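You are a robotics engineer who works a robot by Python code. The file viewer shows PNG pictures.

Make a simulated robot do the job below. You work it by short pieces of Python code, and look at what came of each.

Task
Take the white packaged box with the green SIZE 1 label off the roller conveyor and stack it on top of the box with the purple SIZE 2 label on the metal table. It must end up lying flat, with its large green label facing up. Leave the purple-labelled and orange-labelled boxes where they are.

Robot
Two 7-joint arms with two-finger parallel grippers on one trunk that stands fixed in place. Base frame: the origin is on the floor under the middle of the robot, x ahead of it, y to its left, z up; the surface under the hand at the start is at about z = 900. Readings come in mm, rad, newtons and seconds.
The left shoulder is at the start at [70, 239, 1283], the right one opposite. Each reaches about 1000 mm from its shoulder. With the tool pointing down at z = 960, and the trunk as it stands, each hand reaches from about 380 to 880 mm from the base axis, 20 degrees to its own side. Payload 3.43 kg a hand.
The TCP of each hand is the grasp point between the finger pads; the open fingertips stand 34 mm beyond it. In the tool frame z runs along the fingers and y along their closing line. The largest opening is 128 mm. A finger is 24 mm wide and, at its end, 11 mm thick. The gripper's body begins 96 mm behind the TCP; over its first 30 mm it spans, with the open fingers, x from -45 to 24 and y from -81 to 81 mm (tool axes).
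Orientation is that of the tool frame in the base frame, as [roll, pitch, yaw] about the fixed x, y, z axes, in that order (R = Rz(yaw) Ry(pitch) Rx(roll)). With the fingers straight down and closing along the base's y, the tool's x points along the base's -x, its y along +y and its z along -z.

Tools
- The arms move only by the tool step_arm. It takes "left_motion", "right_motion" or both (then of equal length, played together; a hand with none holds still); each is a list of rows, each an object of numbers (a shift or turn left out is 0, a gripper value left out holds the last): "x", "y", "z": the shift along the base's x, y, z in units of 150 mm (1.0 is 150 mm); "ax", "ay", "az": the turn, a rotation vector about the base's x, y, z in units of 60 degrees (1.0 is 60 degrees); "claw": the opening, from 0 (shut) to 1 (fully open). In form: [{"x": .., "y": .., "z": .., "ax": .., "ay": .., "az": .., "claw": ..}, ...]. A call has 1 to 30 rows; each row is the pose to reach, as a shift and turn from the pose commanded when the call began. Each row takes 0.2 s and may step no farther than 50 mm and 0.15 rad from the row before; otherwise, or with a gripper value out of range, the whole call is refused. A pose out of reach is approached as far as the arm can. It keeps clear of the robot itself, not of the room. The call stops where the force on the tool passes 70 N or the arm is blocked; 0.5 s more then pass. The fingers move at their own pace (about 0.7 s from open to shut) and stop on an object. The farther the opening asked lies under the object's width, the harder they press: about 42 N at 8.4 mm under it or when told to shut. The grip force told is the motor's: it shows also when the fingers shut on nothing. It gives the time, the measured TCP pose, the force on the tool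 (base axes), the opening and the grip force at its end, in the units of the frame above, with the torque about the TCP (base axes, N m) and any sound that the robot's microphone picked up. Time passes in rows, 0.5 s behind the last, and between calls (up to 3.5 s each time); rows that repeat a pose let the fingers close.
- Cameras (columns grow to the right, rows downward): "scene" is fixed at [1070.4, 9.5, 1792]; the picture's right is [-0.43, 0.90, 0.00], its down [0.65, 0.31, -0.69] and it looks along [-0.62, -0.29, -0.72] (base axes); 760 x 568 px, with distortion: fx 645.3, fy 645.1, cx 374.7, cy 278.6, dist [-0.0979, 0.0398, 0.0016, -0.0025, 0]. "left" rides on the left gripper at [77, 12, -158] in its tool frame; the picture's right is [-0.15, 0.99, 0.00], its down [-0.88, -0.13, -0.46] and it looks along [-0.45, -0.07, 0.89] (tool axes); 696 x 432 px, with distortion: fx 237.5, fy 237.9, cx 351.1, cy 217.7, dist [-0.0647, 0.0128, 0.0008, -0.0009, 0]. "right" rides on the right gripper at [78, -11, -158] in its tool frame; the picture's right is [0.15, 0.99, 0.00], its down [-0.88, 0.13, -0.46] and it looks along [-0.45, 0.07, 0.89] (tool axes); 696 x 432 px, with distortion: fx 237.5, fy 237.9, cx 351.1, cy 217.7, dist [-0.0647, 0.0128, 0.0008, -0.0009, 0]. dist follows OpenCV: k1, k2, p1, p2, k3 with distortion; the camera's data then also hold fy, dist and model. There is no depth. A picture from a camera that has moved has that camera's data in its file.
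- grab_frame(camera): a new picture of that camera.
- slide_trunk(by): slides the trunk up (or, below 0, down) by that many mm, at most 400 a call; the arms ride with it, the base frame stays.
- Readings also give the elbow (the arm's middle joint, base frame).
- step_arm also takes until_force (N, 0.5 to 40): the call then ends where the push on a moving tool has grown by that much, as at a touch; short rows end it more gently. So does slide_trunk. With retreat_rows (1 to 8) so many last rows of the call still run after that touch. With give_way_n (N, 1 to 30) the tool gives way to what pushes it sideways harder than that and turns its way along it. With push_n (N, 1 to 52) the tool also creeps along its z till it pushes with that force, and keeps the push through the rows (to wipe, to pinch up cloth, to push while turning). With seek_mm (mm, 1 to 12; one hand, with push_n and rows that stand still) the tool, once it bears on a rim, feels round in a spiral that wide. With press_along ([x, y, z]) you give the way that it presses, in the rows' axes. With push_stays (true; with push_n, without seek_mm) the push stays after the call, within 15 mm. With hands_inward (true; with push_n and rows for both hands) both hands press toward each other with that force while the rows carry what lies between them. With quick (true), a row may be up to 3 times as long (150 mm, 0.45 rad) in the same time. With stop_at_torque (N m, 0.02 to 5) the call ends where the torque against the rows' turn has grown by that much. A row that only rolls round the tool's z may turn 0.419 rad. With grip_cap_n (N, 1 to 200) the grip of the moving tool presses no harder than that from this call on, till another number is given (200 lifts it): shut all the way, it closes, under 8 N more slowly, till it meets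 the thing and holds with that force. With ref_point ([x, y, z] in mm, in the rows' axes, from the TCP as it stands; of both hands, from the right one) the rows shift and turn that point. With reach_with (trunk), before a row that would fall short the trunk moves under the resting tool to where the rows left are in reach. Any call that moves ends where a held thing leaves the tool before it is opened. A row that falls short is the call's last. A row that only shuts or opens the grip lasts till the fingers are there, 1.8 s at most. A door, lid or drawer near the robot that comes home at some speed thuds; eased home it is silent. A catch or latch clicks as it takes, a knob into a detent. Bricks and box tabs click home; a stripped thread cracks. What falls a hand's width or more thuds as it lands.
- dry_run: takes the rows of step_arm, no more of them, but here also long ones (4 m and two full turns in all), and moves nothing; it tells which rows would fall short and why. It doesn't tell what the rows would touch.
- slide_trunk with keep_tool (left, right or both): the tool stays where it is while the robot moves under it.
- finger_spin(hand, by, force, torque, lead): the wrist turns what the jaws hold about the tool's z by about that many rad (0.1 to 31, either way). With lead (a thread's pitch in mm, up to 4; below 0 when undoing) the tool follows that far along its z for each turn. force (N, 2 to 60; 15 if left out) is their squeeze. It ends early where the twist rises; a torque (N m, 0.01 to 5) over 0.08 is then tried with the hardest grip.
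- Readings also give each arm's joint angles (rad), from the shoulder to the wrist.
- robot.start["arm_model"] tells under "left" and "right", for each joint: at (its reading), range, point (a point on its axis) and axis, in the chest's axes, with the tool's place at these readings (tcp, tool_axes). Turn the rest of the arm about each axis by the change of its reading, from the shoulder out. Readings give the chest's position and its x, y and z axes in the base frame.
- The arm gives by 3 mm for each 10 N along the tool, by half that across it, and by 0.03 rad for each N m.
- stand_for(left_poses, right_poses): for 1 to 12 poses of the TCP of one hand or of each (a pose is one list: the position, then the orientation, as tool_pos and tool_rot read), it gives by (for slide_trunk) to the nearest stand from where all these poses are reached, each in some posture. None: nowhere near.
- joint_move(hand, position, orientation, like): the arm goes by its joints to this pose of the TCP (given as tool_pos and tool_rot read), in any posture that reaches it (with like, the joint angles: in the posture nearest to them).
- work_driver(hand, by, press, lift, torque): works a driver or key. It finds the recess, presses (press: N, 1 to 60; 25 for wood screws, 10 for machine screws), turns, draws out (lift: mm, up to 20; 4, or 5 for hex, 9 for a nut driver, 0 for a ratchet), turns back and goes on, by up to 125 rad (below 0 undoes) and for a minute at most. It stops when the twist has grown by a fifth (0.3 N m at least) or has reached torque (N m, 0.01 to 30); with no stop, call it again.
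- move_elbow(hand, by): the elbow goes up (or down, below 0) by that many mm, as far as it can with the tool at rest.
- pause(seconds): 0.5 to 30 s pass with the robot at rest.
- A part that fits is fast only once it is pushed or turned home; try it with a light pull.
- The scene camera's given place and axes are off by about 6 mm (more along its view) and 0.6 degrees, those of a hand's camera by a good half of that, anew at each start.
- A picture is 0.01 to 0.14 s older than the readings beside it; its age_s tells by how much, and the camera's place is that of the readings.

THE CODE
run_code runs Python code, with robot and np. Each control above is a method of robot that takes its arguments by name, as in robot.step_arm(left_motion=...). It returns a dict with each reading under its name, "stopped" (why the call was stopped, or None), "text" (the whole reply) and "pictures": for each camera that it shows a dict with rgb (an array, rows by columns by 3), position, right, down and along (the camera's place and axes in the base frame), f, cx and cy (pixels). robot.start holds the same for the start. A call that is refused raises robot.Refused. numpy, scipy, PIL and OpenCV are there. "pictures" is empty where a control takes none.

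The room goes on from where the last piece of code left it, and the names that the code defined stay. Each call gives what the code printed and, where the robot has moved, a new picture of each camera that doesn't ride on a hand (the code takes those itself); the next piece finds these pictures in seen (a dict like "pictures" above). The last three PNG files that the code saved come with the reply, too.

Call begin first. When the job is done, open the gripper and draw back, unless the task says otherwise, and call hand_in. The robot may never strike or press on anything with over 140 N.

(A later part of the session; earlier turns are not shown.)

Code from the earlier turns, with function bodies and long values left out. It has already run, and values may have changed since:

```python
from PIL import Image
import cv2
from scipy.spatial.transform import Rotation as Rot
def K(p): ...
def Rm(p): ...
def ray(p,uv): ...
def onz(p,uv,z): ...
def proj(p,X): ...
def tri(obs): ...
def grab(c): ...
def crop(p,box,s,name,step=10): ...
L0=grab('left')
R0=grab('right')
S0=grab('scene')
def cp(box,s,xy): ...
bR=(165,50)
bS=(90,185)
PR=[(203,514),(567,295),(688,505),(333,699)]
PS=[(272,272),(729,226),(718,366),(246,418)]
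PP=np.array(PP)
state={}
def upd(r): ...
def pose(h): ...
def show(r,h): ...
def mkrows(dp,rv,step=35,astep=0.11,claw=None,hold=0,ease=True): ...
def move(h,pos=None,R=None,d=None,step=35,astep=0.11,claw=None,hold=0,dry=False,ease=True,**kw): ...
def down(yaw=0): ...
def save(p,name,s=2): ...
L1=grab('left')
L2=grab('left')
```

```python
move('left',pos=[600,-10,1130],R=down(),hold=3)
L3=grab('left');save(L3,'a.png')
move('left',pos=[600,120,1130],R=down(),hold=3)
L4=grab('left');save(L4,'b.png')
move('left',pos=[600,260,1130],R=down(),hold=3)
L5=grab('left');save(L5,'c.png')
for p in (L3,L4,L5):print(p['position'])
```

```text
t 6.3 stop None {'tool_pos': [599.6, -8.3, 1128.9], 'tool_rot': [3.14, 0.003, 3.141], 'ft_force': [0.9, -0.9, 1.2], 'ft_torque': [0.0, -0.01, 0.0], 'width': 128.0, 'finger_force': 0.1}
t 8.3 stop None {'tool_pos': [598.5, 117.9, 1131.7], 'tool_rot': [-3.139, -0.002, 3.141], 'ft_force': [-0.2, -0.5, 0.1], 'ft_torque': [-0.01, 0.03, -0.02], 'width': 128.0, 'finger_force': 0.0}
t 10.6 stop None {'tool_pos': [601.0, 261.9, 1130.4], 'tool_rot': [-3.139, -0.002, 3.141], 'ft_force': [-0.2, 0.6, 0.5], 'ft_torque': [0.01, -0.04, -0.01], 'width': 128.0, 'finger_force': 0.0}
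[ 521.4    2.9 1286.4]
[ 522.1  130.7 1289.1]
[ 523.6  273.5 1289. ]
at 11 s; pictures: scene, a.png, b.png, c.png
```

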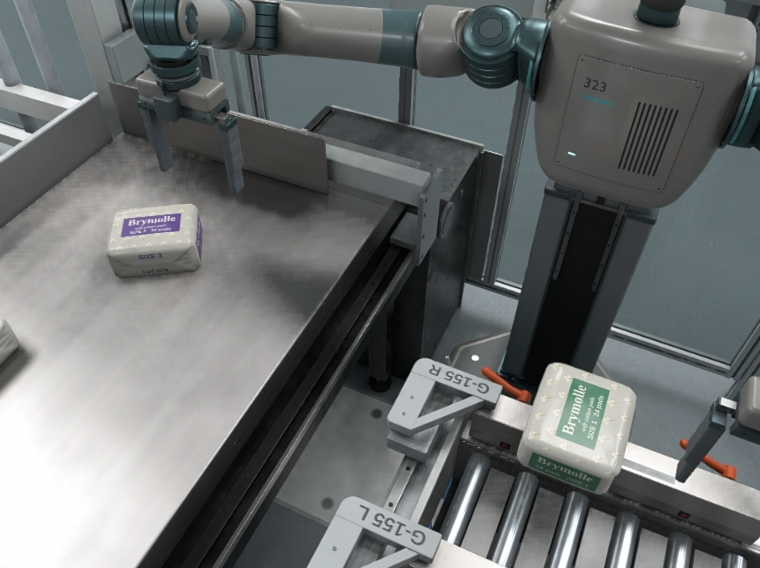

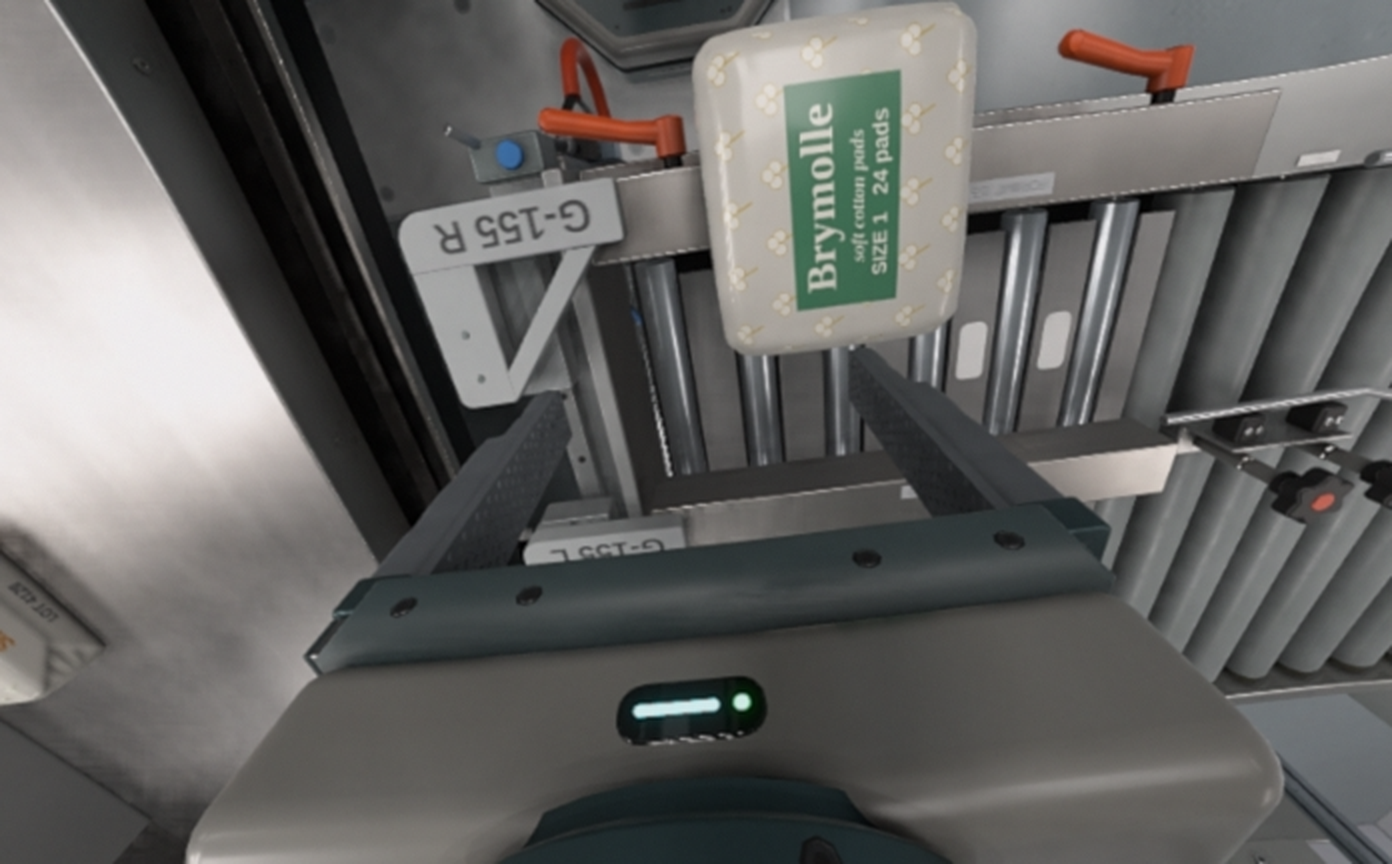

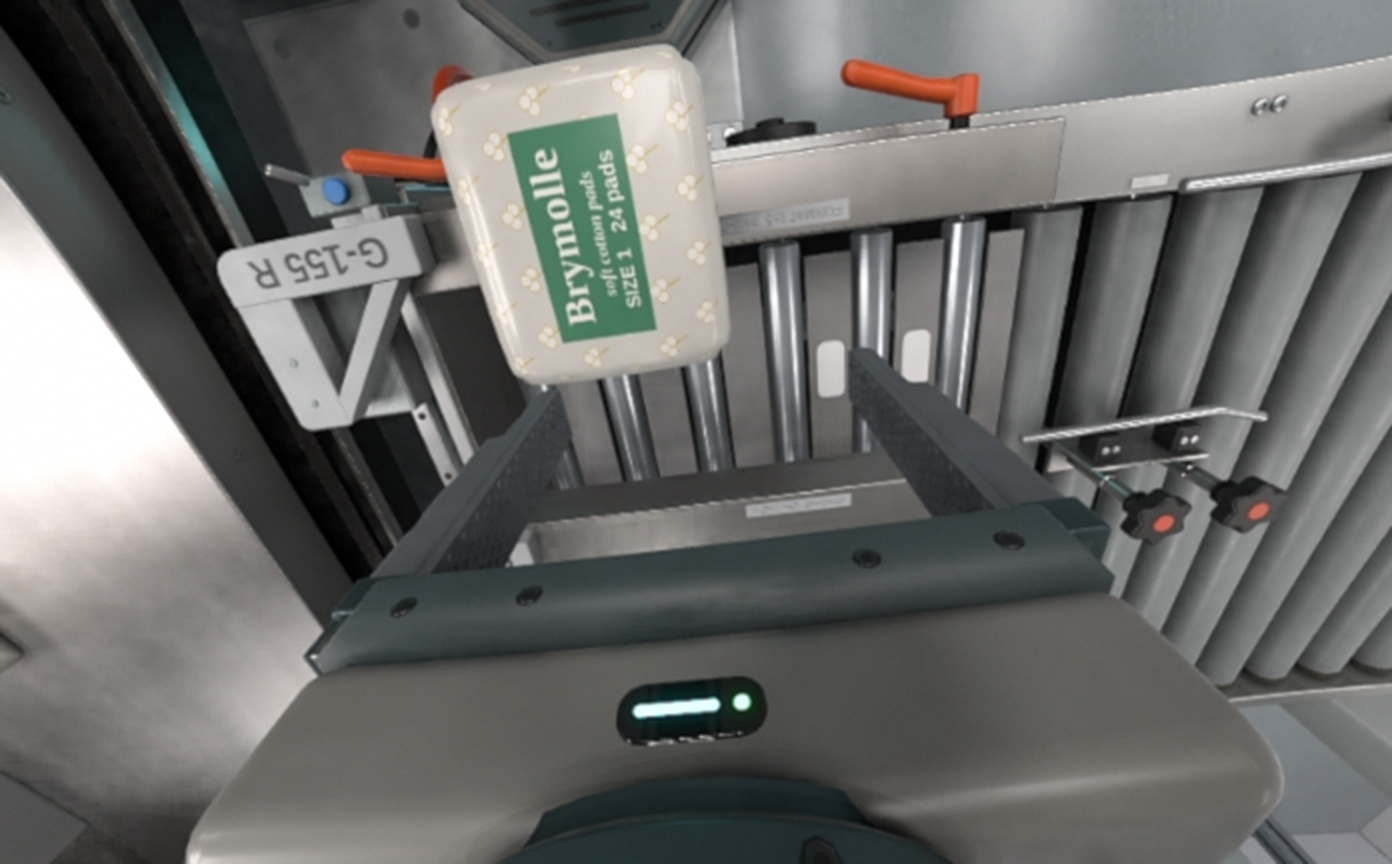

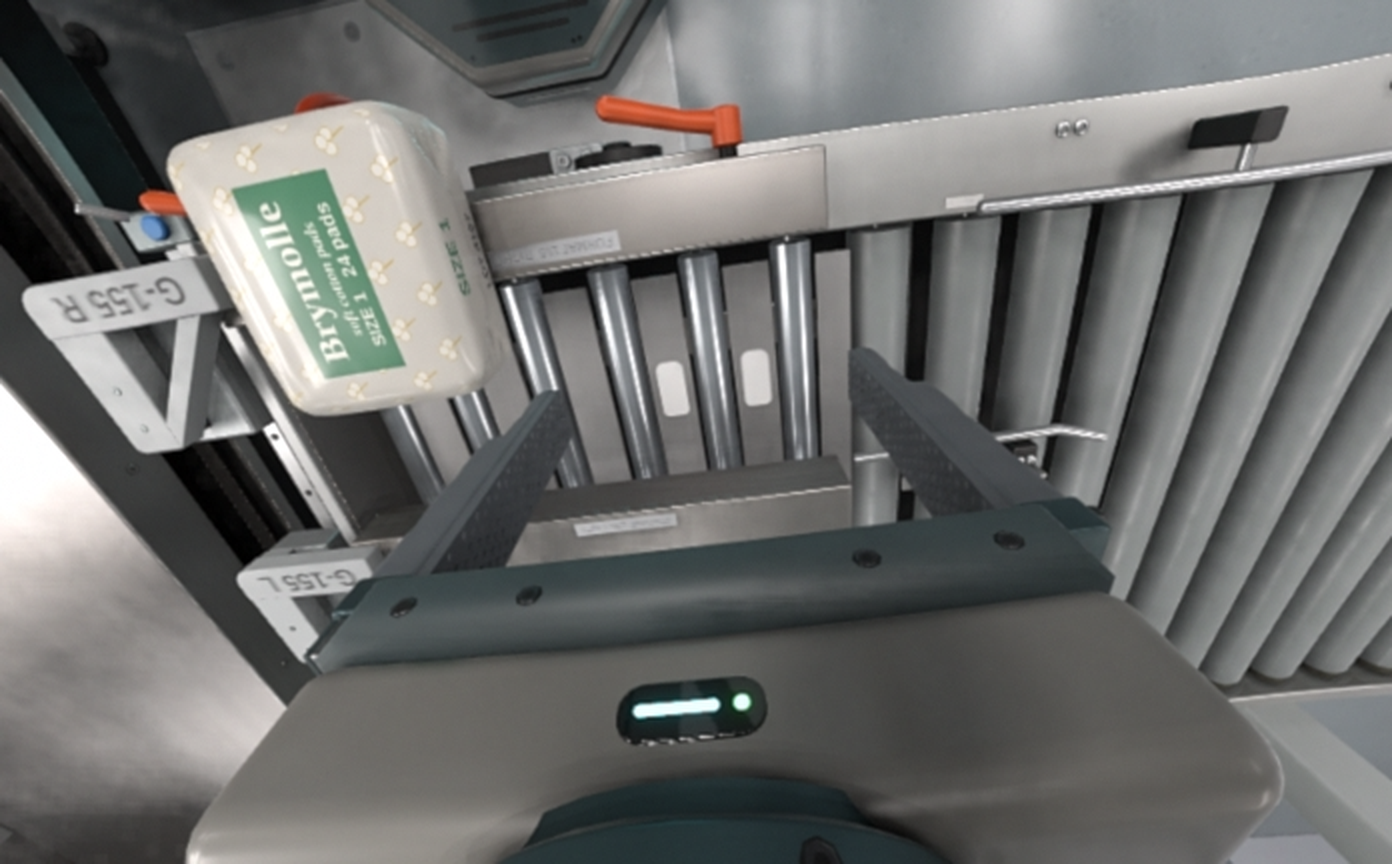

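```python
from PIL import ImageDraw
def ortho(p,z,x0,x1,y0,y1,s=4,grid=10,lines=False):
    xs=x0+(np.arange(int((x1-x0)*s))+.5)/s; ys=y0+(np.arange(int((y1-y0)*s))+.5)/s
    X,Y=np.meshgrid(xs,ys,indexing='ij')
    P=np.stack([X.ravel(),Y.ravel(),np.full(X.size,z)],1)
    Yc=(P-p['position'])@Rm(p); x=Yc[:,0]/Yc[:,2];y=Yc[:,1]/Yc[:,2]
    k1,k2,p1,p2,k3=p['dist'];r2=x*x+y*y;f=1+k1*r2+k2*r2*r2
    u=p['f']*(x*f+2*p1*x*y+p2*(r2+2*x*x))+p['cx'];v=p['fy']*(y*f+p1*(r2+2*y*y)+2*p2*x*y)+p['cy']
    img=cv2.remap(p['rgb'],u.reshape(X.shape).astype('f4'),v.reshape(X.shape).astype('f4'),cv2.INTER_CUBIC)
    im=Image.fromarray(img);d=ImageDraw.Draw(im)
    for x in np.arange(np.ceil(x0/grid)*grid,x1,grid):
        d.line([0,(x-x0)*s,im.width if lines else 8,(x-x0)*s],fill='red');d.text((10,(x-x0)*s-5),str(int(x)),fill='red')
    for y in np.arange(np.ceil(y0/grid)*grid,y1,grid):
        d.line([(y-y0)*s,0,(y-y0)*s,im.height if lines else 8],fill='red');d.text(((y-y0)*s+2,8),str(int(y)),fill='red')
    return im
def hcat(ims):
    W=sum(i.width for i in ims);o=Image.new('RGB',(W,max(i.height for i in ims)));x=0
    for i in ims:o.paste(i,(x,0));x+=i.width
    return o
def label_corners(p,guess,chan='g'):
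    # subpixel edge fit in undistorted coords
    img=p['rgb'].astype('f4'); g=img[...,0] if chan=='g' else img[...,1]
    g=img.mean(2)
    uv=np.array(guess,float)
    for it in range(2):
        lines=[]
        c=uv.mean(0)
        for i in range(4):
            a,b=uv[i],uv[(i+1)%4];t=(b-a)/np.linalg.norm(b-a);n=np.array([-t[1],t[0]])
            if n@(a-c)<0:n=-n
            pts=[]
            for s in np.linspace(.08,.92,30):
                q=a+(b-a)*s; o=np.arange(-4,4.01,.1) if it==0 else np.arange(-2.5,2.51,.1)
                Q=(q+o[:,None]*n).astype('f4')
                pr=cv2.remap(g,Q[:,0:1].copy(),Q[:,1:2].copy(),cv2.INTER_CUBIC)[:,0]
                gr=np.convolve(np.gradient(pr),np.ones(7)/7,'same');k=np.argmax(gr)
                pts.append(q+o[k]*n)
            pts=np.array(pts)
            un=cv2.undistortPoints(pts[:,None],K(p),np.array(p['dist'],float))[:,0]*p['f']
            vx,vy,x0,y0=cv2.fitLine(un.astype('f4'),cv2.DIST_L1,0,.01,.01)[:,0]
            lines.append(np.cross([x0,y0,1],[x0+vx,y0+vy,1]))
        out=[]
        for i in range(4):
            h=np.cross(lines[i-1],lines[i]);h=h/h[2]
            out.append(cv2.projectPoints(np.array([[h[0]/p['f'],h[1]/p['f'],1.]]),np.zeros(3),np.zeros(3),K(p),np.array(p['dist'],float))[0][0,0])
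        uv=np.array(out)
    return uv
gs={'L1':[(664,200),(748,187),(762,347),(688,358)],'L2':[(640,104),(755,86),(774,310),(676,324)],'L3':[(783,85),(901,70),(895,298),(798,310)],'L4':[(507,133),(617,114),(656,330),(563,343)],'L5':[(232,188),(326,169),(407,366),(326,378)]}
views={'L1':L1,'L2':L2,'L3':L3,'L4':L4,'L5':L5}
C={k:label_corners(views[k],np.array(g)/2-.25) for k,g in gs.items()}
G=[]
for i in range(4):
    X,e=tri([(views[k],C[k][i]) for k in C]);print(X.round(1),e);G.append(X)
G=np.array(G);print(G.mean(0))
for k in C: print(k,np.array([onz(views[k],c,G[:,2].mean())[:2] for c in C[k]]).round(1).tolist())
hcat([ortho(L3,1020,440,630,-20,160),ortho(L4,1020,440,630,-20,160)]).save('a.png')
hcat([ortho(L2,1045,440,630,-20,160),ortho(L5,1045,440,630,-20,200)]).save('b.png')
```

```text
[ 481.6   44.6 1040.6] [0.5, 0.8, 1.3, 1.0, 1.1]
[ 481.7   96.4 1039.2] [0.5, 0.9, 1.3, 1.1, 1.1]
[ 581.6   95.8 1039.5] [0.6, 0.8, 1.0, 1.0, 0.6]
[ 581.4   43.9 1039.5] [0.6, 0.7, 1.0, 0.9, 0.4]
[ 531.60214929   70.16561397 1039.70345862]
L1 [[481.2, 44.4], [481.3, 96.2], [581.0, 95.5], [580.8, 43.8]]
L2 [[482.0, 43.9], [482.3, 95.6], [581.8, 94.9], [581.5, 43.3]]
L3 [[482.8, 44.8], [483.1, 96.4], [582.6, 96.1], [582.4, 44.2]]
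L4 [[481.1, 45.3], [481.5, 97.5], [581.5, 96.8], [581.0, 44.9]]
L5 [[480.5, 43.1], [480.8, 96.2], [581.0, 95.6], [581.1, 43.8]]
at 11 s; pictures: a.png, b.png
```

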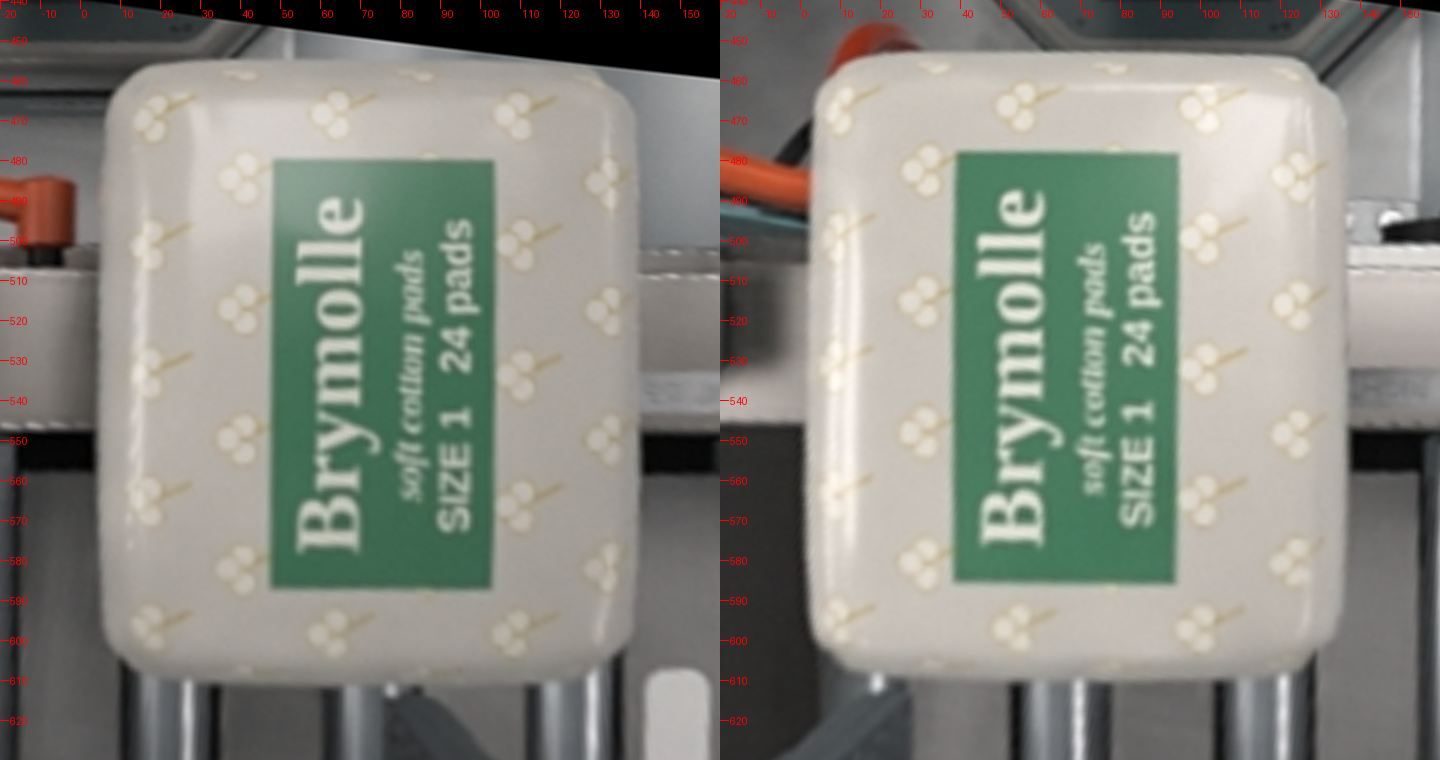

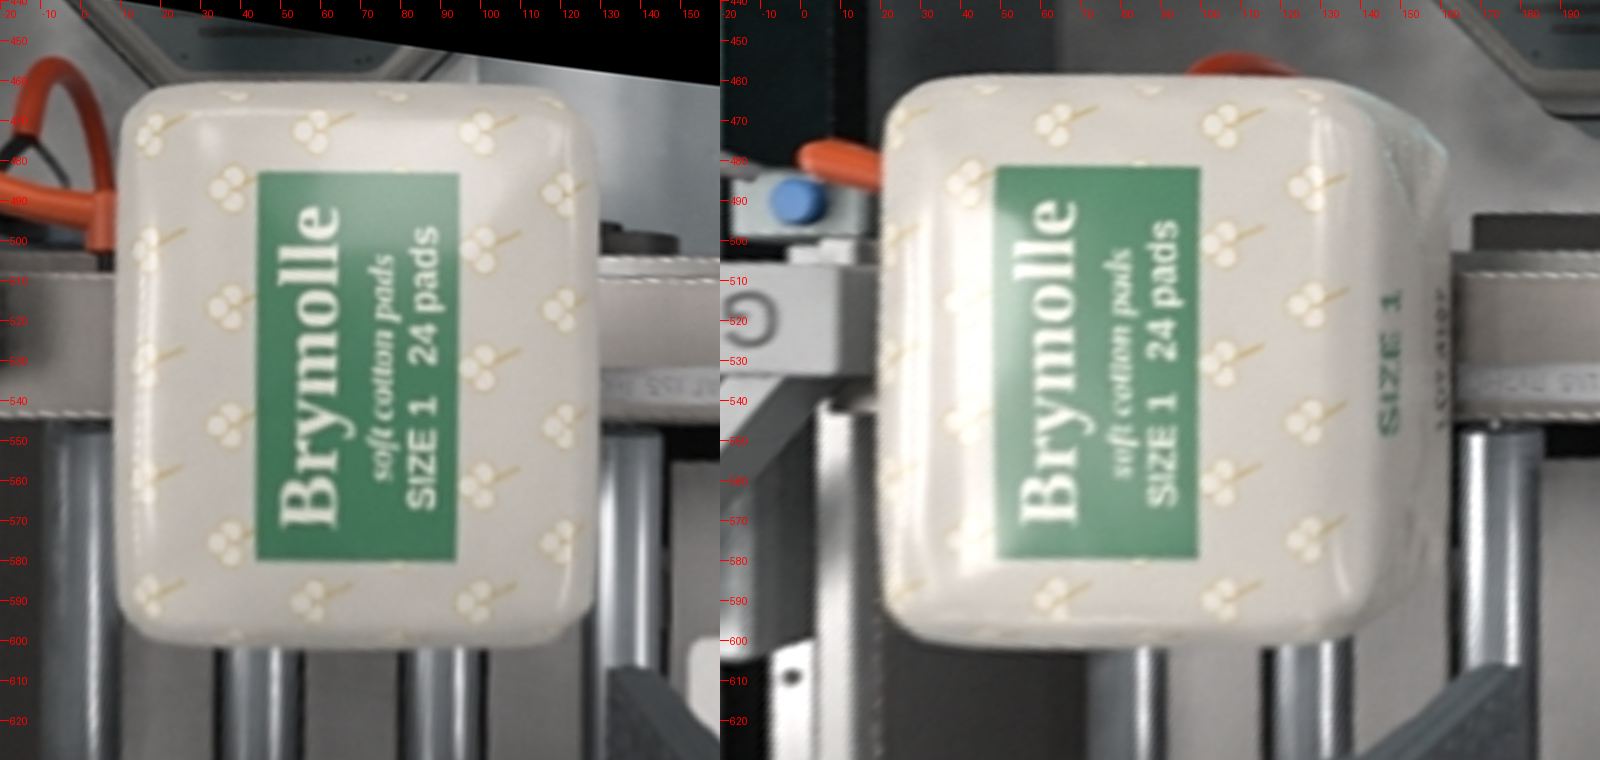

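```python
def T2(obs): 
    X,e=tri([(p,np.array(uv)/2-.25) for p,uv in obs]);return X.round(1),e
print('rail end near',T2([(L2,(1169,101)),(L3,(1281,90)),(L4,(1065,118)),(L5,(826,145))]))
print('rail end far',T2([(L3,(1256,174)),(L4,(1056,202)),(L5,(828,229))]))
print('lever1 tip',T2([(L2,(440,136)),(L3,(545,121)),(L4,(349,161)),(L0,(621,246))]))
print('lever1 hub',T2([(L3,(670,118)),(L0,(711,243))]))
print('lever2 tip',T2([(L2,(958,52)),(L3,(1069,43)),(L4,(849,72)),(L5,(604,108))]))
print('lever2 hub',T2([(L2,(1072,59)),(L3,(1183,47)),(L4,(965,76)),(L5,(727,107))]))
print('blue',T2([(L2,(416,170)),(L3,(509,154)),(L4,(335,191)),(L5,(154,227))]))
print('G155R',T2([(L2,(503,195)),(L3,(612,179)),(L4,(405,219))]))
print('G155R 2',T2([(L2,(305,240)),(L3,(402,225)),(L4,(219,260)),(L5,(26,295))]))
print('hose top',T2([(L2,(510,58)),(L3,(573,47)),(L4,(450,74)),(L1,(542,118)),(L0,(620,145))]))
print('knob black',T2([(L4,(772,125)),(L5,(617,150))]))
AM=robot.start['arm_model']
def chest():
    return np.array(state['chest position'],float), np.array(state['chest axes'],float).T
def fk(h,q,cp_=None):
    m=AM[h];R=np.eye(3);t=np.zeros(3);pts=[];axs=[]
    for i in range(7):
        a=np.array(m['axis'][i]);a=a/np.linalg.norm(a);p=np.array(m['point'][i])
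        pts.append(R@p+t);axs.append(R@a)
        Ri=Rot.from_rotvec(a*(q[i]-m['at'][i])).as_matrix()
        t=R@(p-Ri@p)+t;R=R@Ri
    tcp=R@np.array(m['tcp'])+t;Rt=R@np.array(m['tool_axes']).T
    c,A=chest()
    if cp_ is not None:c=cp_
    return np.array(pts)@A.T+c,A@tcp+c,A@Rt
print(fk('left',state['left_joint angles']),state['left_tool_pos'],state['chest position'])
print(fk('right',state['right_joint angles']),state['right_tool_pos'])
```

```text
rail end near (array([506.5, 349.1, 967.6]), [1.6, 1.5, 0.8, 1.5])
rail end far (array([551.7, 347.1, 973.1]), [0.7, 0.9, 0.2])
lever1 tip (array([466.6, -81. , 965.9]), [1.0, 1.8, 0.9, 0.3])
lever1 hub (array([476.3,  -9.2, 950.5]), [0.2, 0.2])
lever2 tip (array([467.9, 222.6, 961.6]), [1.0, 1.3, 0.9, 1.2])
lever2 hub (array([477.2, 293.8, 956.2]), [1.4, 1.3, 0.2, 1.1])
blue (array([ 477.4, -114.2,  943.4]), [0.9, 1.3, 1.0, 1.2])
G155R (array([505.2, -44.9, 990.4]), [0.5, 0.7, 0.5])
G155R 2 (array([ 507.1, -169.6,  994.6]), [0.2, 2.1, 1.3, 1.0])
hose top (array([371.8, -98.7, 730.2]), [0.6, 1.7, 1.3, 0.5, 1.0])
knob black (array([471.7, 200.6, 794.3]), [0.2, 0.2])
(array([[  68.71216   ,  163.00114   , 1283.29942   ],
       [  68.71226381,  239.10120001, 1283.24509314],
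       [ 159.49853755,  329.88715235, 1290.11088908],
       [ 393.84804477,  518.64885837, 1310.94827645],
       [ 480.71797018,  449.49310635, 1328.82775916],
       [ 608.95943037,  262.70889041, 1361.30929789],
       [ 608.60317816,  262.59242499, 1306.306075  ]]), array([ 607.26440217,  262.25066473, 1125.29531636]), array([[-9.99960430e-01, -3.46434548e-04, -7.39471059e-03],
       [-2.49516976e-04,  9.99998902e-01, -1.98312689e-03],
       [ 7.39556847e-03, -1.97825607e-03, -9.99959356e-01]])) [601.0, 261.9, 1130.4] [-9.5, -1.9, 1284.6]
(array([[  68.7096    , -163.5991    , 1283.50346   ],
       [  68.70896094, -239.79916   , 1283.55774001],
       [  81.57093739, -367.30791286, 1274.72820091],
       [ 140.81117226, -663.04740376, 1268.04683744],
       [ 242.66101182, -662.57365802, 1315.88882284],
       [ 437.76353562, -595.722593  , 1415.21590274],
       [ 437.42254311, -595.71427488, 1360.21127867]]), array([ 436.40397011, -595.65778466, 1179.19679526]), array([[-9.99979272e-01,  8.08211102e-04, -5.77338467e-03],
       [ 7.83200777e-04,  1.00000100e+00,  4.69407039e-04],
       [ 5.77449827e-03,  4.71092159e-04, -9.99980658e-01]])) [430.6, -596.7, 1181.8]
at 11 s; pictures: none, as the robot has not moved
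```

```python
from scipy.optimize import least_squares
def side(yaw,sg,pitch=0):
    # tool z horizontal at yaw; sg=+1: tool y up (camera at the left), -1: tool y down (camera at the right)
    z=np.array([1,0,0.]);y=np.array([0,0,1.*sg]);x=np.cross(y,z)
    return Rot.from_euler('z',yaw,degrees=True)*Rot.from_euler('y',pitch,degrees=True)*Rot.from_matrix(np.stack([x,y,z],1))
def ik(h,pos,R,q0,w=0.0,cp_=None):
    lim=np.array(AM[h]['range'])
    def f(q):
        _,t,Rt=fk(h,q,cp_)
        u,s,vt=np.linalg.svd(Rt)
        return np.r_[(t-pos),200*(Rot.from_matrix(u@vt)*R.inv()).as_rotvec(),w*(q-q0)]
    r=least_squares(f,np.clip(q0,lim[:,0]+.03,lim[:,1]-.03),bounds=(lim[:,0]+.02,lim[:,1]-.02),max_nfev=60)
    return r.x,np.linalg.norm(r.fun[:6])
rng=np.random.default_rng(0);lim=np.array(AM['right']['range'])
np.set_printoptions(suppress=True,linewidth=200,precision=2)
for name,pos,yaw in [('pick',[462,70,1005],0),('place',[357,-665,1015],-56.6)]:
  for sg in(1,-1):
    sols=[]
    for i in range(14):
        q,e=ik('right',np.array(pos),side(yaw,sg),rng.uniform(lim[:,0],lim[:,1]))
        if e<1:
            P,_,_=fk('right',q);sols.append((q,P[3],np.minimum(q-lim[:,0],lim[:,1]-q).min()))
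    print(name,sg)
    for s in sorted(sols,key=lambda s:s[1][2]):print('  ',s[0],s[1].round(),round(s[2],2))
```

```text
pick 1
   [-0.12 -0.1  -0.98  2.1   1.79  1.   -0.65] [  37. -171.  861.] 0.3
   [-0.44 -0.38 -0.7   2.1   1.7   0.49 -0.78] [-73. -62. 919.] 0.02
   [ 0.7   0.08 -1.75  2.1   2.17  1.98 -0.25] [ 342. -243.  952.] 0.03
pick -1
   [-0.22 -0.17 -0.89  2.1  -1.38 -0.85 -0.69] [  -2. -141.  871.] 0.23
   [-0.32 -0.26 -0.8   2.1  -1.42 -0.68 -0.73] [ -39. -106.  890.] 0.14
   [-0.43 -0.37 -0.71  2.1  -1.44 -0.5  -0.78] [-72. -65. 917.] 0.03
   [-0.44 -0.38 -0.7   2.1  -1.44 -0.48 -0.78] [-74. -61. 920.] 0.02
   [-0.44 -0.38 -0.7   2.1  -1.44 -0.48 -0.78] [-74. -61. 920.] 0.02
   [-0.44 -0.38 -0.7   2.1   1.7   0.48  2.36] [-74. -61. 920.] 0.02
   [ 0.62  0.09 -1.67  2.1  -1.03 -1.89 -0.31] [ 317. -248.  933.] 0.11
place 1
   [-0.23  0.04  0.79  2.28  2.79  0.64 -1.09] [  -8. -279.  863.] 0.07
   [ 0.15 -0.22  1.18  2.28 -2.82  0.64 -2.06] [ 145. -176.  866.] 0.05
   [-0.63  0.61  0.39  2.28 -0.78 -1.14  2.97] [-109. -495.  987.] 0.03
   [-0.63  0.62  0.38  2.28 -0.78 -1.15  2.98] [-109. -499.  990.] 0.02
   [ 1.01 -0.18  2.05  2.28  0.79 -1.27 -0.02] [ 422. -193. 1043.] 0.22
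   [ 1.34  0.08  2.39  2.28  0.72 -1.63 -0.4 ] [ 478. -297. 1165.] 0.17
   [ 1.35  0.08  2.4   2.28 -2.42  1.63  2.74] [ 478. -298. 1165.] 0.17
   [ 2.72  1.6   2.54  2.28 -0.54 -1.91 -2.41] [  81. -668. 1246.] 0.02
place -1
   [-0.12 -0.06  0.91  2.28 -0.14 -0.6  -1.39] [  36. -239.  855.] 0.23
   [-0.21  0.01  0.82  2.28  2.84  0.63  1.98] [   3. -268.  860.] 0.02
   [-0.22  0.03  0.8   2.28  2.81  0.64  2.03] [  -4. -275.  862.] 0.05
   [-0.32  0.13  0.7   2.28 -0.5  -0.71 -0.85] [ -42. -318.  876.] 0.23
   [-0.36  0.18  0.66  2.28  2.59  0.75  2.38] [ -55. -335.  883.] 0.23
   [-0.63  0.61  0.38  2.28  2.36  1.14  2.97] [-109. -496.  988.] 0.03
   [ 2.89  1.59  2.37  2.28 -0.54 -1.92  0.74] [  83. -668. 1247.] 0.08
   [ 0.13  1.55 -1.17  2.28  2.61  1.92 -2.39] [  86. -668. 1249.] 0.09
   [ 1.1   1.55 -2.15  2.28 -0.52 -1.93  0.77] [  92. -668. 1252.] 0.08
   [ 1.18  1.55 -2.23  2.28 -0.52 -1.93  0.77] [  93. -668. 1253.] 0.07
   [ 1.36  1.55 -2.41  2.28 -0.52 -1.94  0.77] [  94. -668. 1254.] 0.07
   [ 1.43  1.55 -2.48  2.28 -0.52 -1.94  0.78] [  95. -668. 1254.] 0.07
at 11 s; pictures: none, as the robot has not moved
```

```python
for n,uv in [('back plate bottom R',(656,388)),('back plate bottom L',(245,265)),('table corner',(790,402)),('table edge',(300,1070)),('edge2',(600,650)),('side wall',(225,280)),('side wall2',(0,455))]:
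    print(n,onz(S0,np.array(uv)/2-.25,900).round())
Rb=Rot.from_euler('y',30,degrees=True)*down()
print(Rb.apply([0,0,1]))
move('right',pos=[400,-600,1250],R=Rb,hold=2)
R1=grab('right');save(R1,'a.png')
move('right',pos=[400,-420,1250],R=Rb,hold=2)
R2=grab('right');save(R2,'b.png')
print(state['right_joint angles'],state['right_elbow'])
```

```text
back plate bottom R [ 114. -556.  900.]
back plate bottom L [  114. -1138.   900.]
table corner [  73. -414.  900.]
table edge [ 887. -427.  900.]
edge2 [ 463. -426.  900.]
side wall [  151. -1138.   900.]
side wall2 [  506. -1140.   900.]
[-0.5   0.   -0.87]
t 16.3 stop None {'tool_pos': [411.6, -596.9, 1229.3], 'tool_rot': [3.141, -0.36, 3.14], 'ft_force': [0.2, -0.2, 0.2], 'ft_torque': [0.01, -0.02, 0.01], 'width': 128.1, 'finger_force': 0.0}
t 18.6 stop None {'tool_pos': [401.1, -419.6, 1248.2], 'tool_rot': [-3.139, -0.52, 3.139], 'ft_force': [0.0, 0.5, -0.5], 'ft_torque': [-0.03, -0.02, 0.02], 'width': 128.1, 'finger_force': 0.1}
[2.491, 1.018, -2.372, 1.845, 2.313, -1.916, 0.668] [236.2, -593.0, 1462.2]
at 19 s; pictures: scene, a.png, b.png
```

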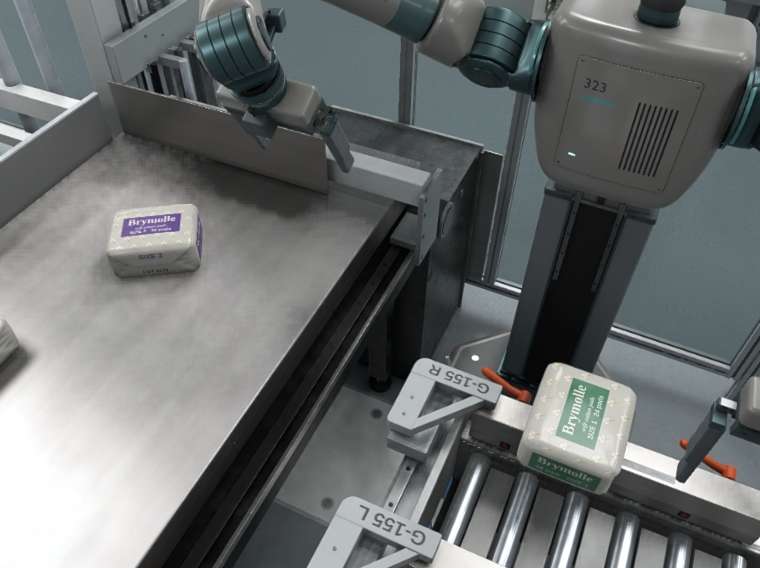

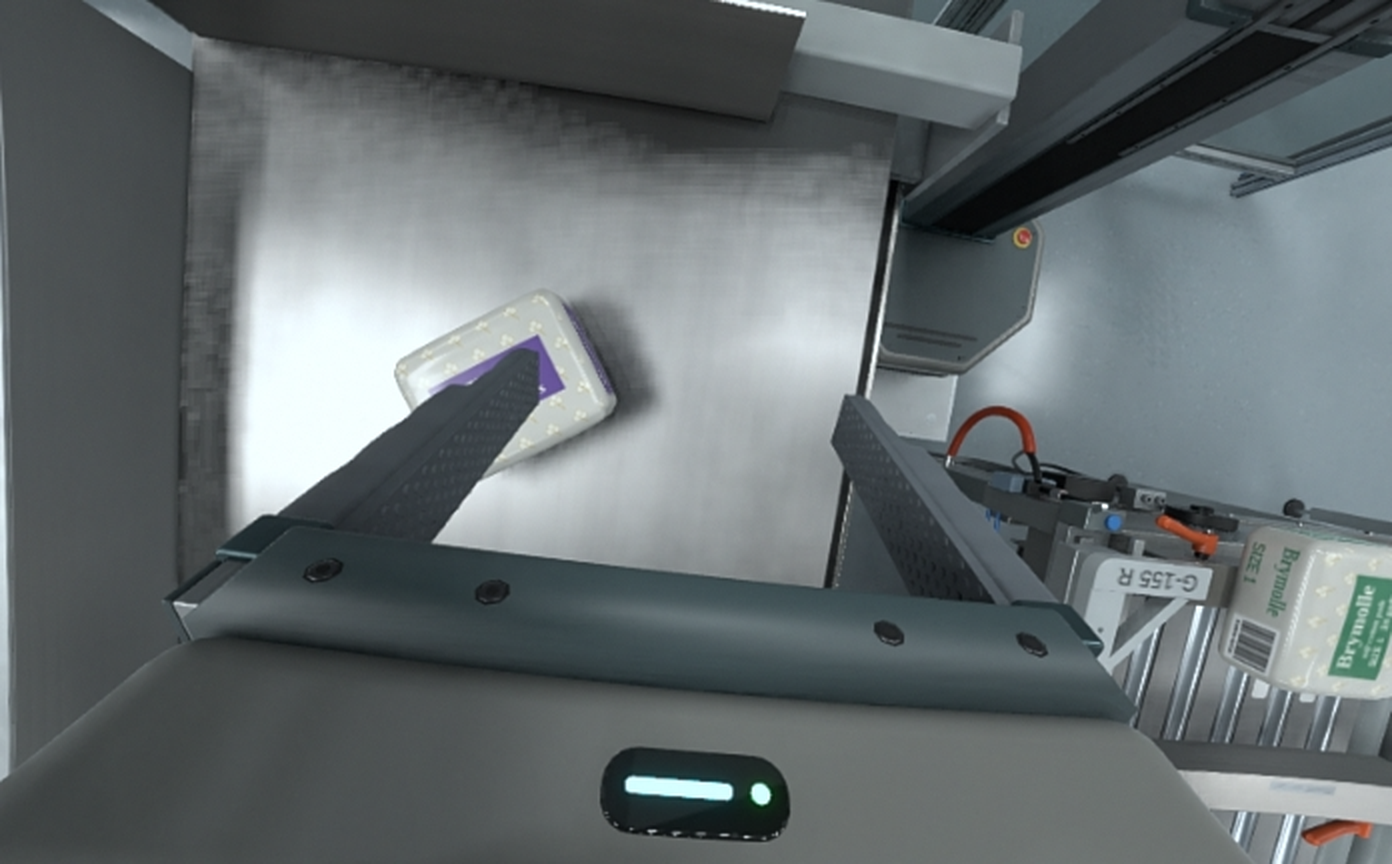

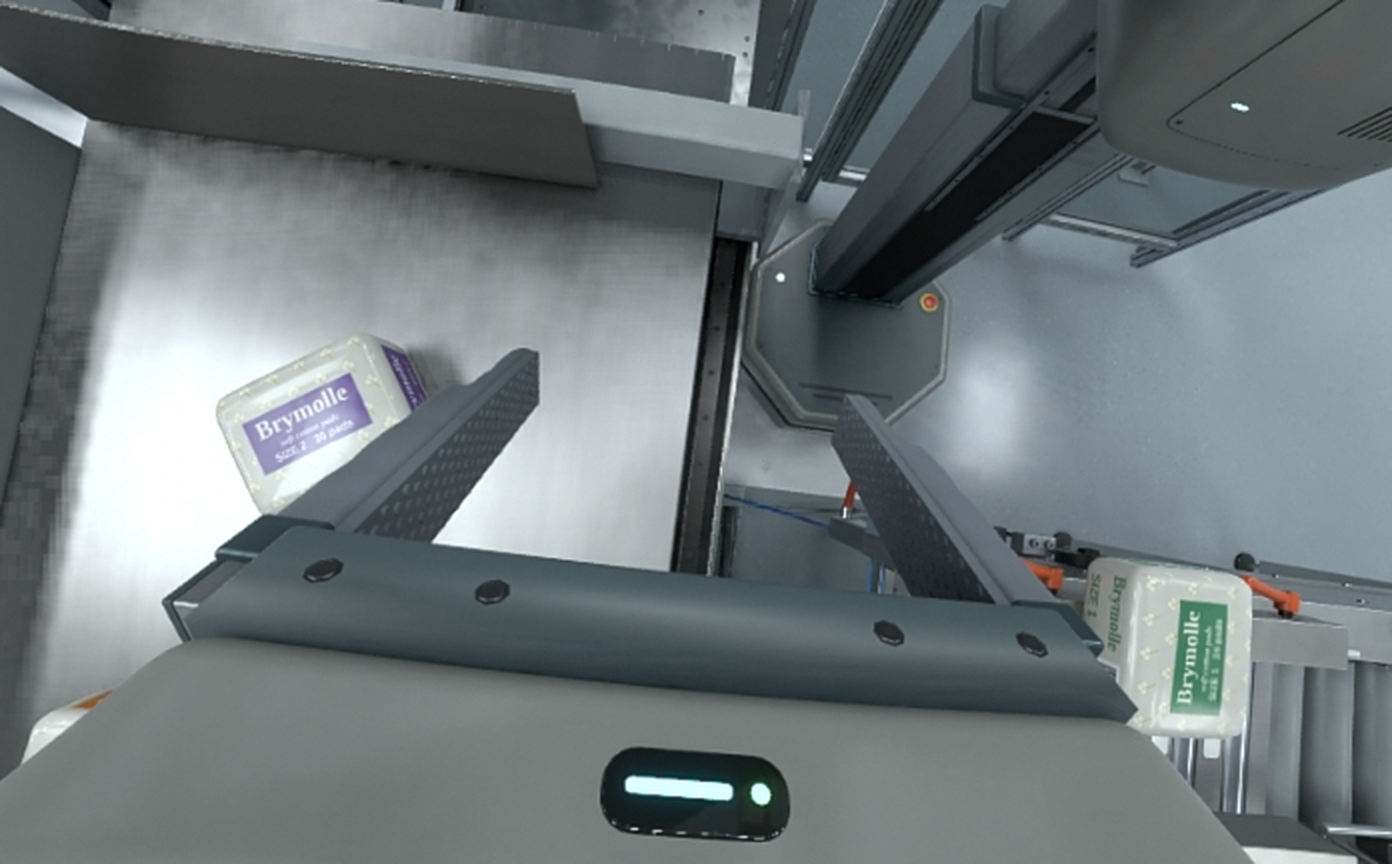

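```python
print('plate top R',T2([(R1,(805,14)),(R2,(574,92)),(S0,(650,276))]))
print('plate bot R',T2([(R1,(768,121)),(R2,(597,187)),(S0,(656,388))]))
print('plate bot L',T2([(R1,(197,36)),(R2,(88,118)),(S0,(245,265))]))
print('endplate top',T2([(R1,(1017,12)),(R2,(805,92)),(S0,(880,340))]))
print('beam end top front',T2([(R1,(1015,95)),(R2,(797,158))]))
print('beam end top back',T2([(R1,(1020,46)),(R2,(800,116))]))
print('table edge',T2([(R1,(889,180)),(R2,(715,236))]))
cR0=label_corners(R0,[cp(bR,6,a) for a in PR])
cR2=label_corners(R2,np.array([(241,425),(353,373),(372,420),(266,475)])/2-.25)
cS0=label_corners(S0,[cp(bS,8,a) for a in PS])
for i in range(4):
    print(tri([(R0,cR0[i]),(R2,cR2[i])]),tri([(R0,cR0[i]),(R2,cR2[i]),(S0,cS0[i])]))
hcat([ortho(R0,975,300,550,-890,-640,3),ortho(R2,975,300,550,-890,-640,3)]).save('a.png')
```

```text
plate top R (array([ 121.2, -551.2, 1050.1]), [0.8, 1.7, 1.3])
plate bot R (array([ 123.3, -551.8,  907.8]), [0.3, 0.9, 0.8])
plate bot L (array([  121.7, -1125.2,   906.3]), [3.6, 0.4, 3.2])
endplate top (array([  10.3, -339.7,  963.3]), [0.4, 1.5, 1.3])
beam end top front (array([ 104.3, -345.6,  988. ]), [1.8, 1.8])
beam end top back (array([  59.8, -347.1,  987.4]), [0.6, 0.6])
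table edge (array([ 153. , -412.8,  893.5]), [0.7, 0.7])
(array([ 432.82, -825.58,  982.64]), [1.6, 1.6]) (array([ 433.28, -827.52,  980.82]), [2.1, 1.2, 1.0])
(array([ 372.2 , -733.07,  984.44]), [1.5, 1.5]) (array([ 372.5 , -735.15,  981.55]), [2.2, 1.0, 1.3])
(array([ 415.64, -704.79,  983.92]), [1.6, 1.6]) (array([ 416.08, -705.98,  982.33]), [2.2, 1.2, 1.1])
(array([ 476.36, -796.74,  982.5 ]), [1.5, 1.5]) (array([ 477.01, -798.34,  980.6 ]), [1.9, 1.2, 0.6])
at 19 s; pictures: a.png
```

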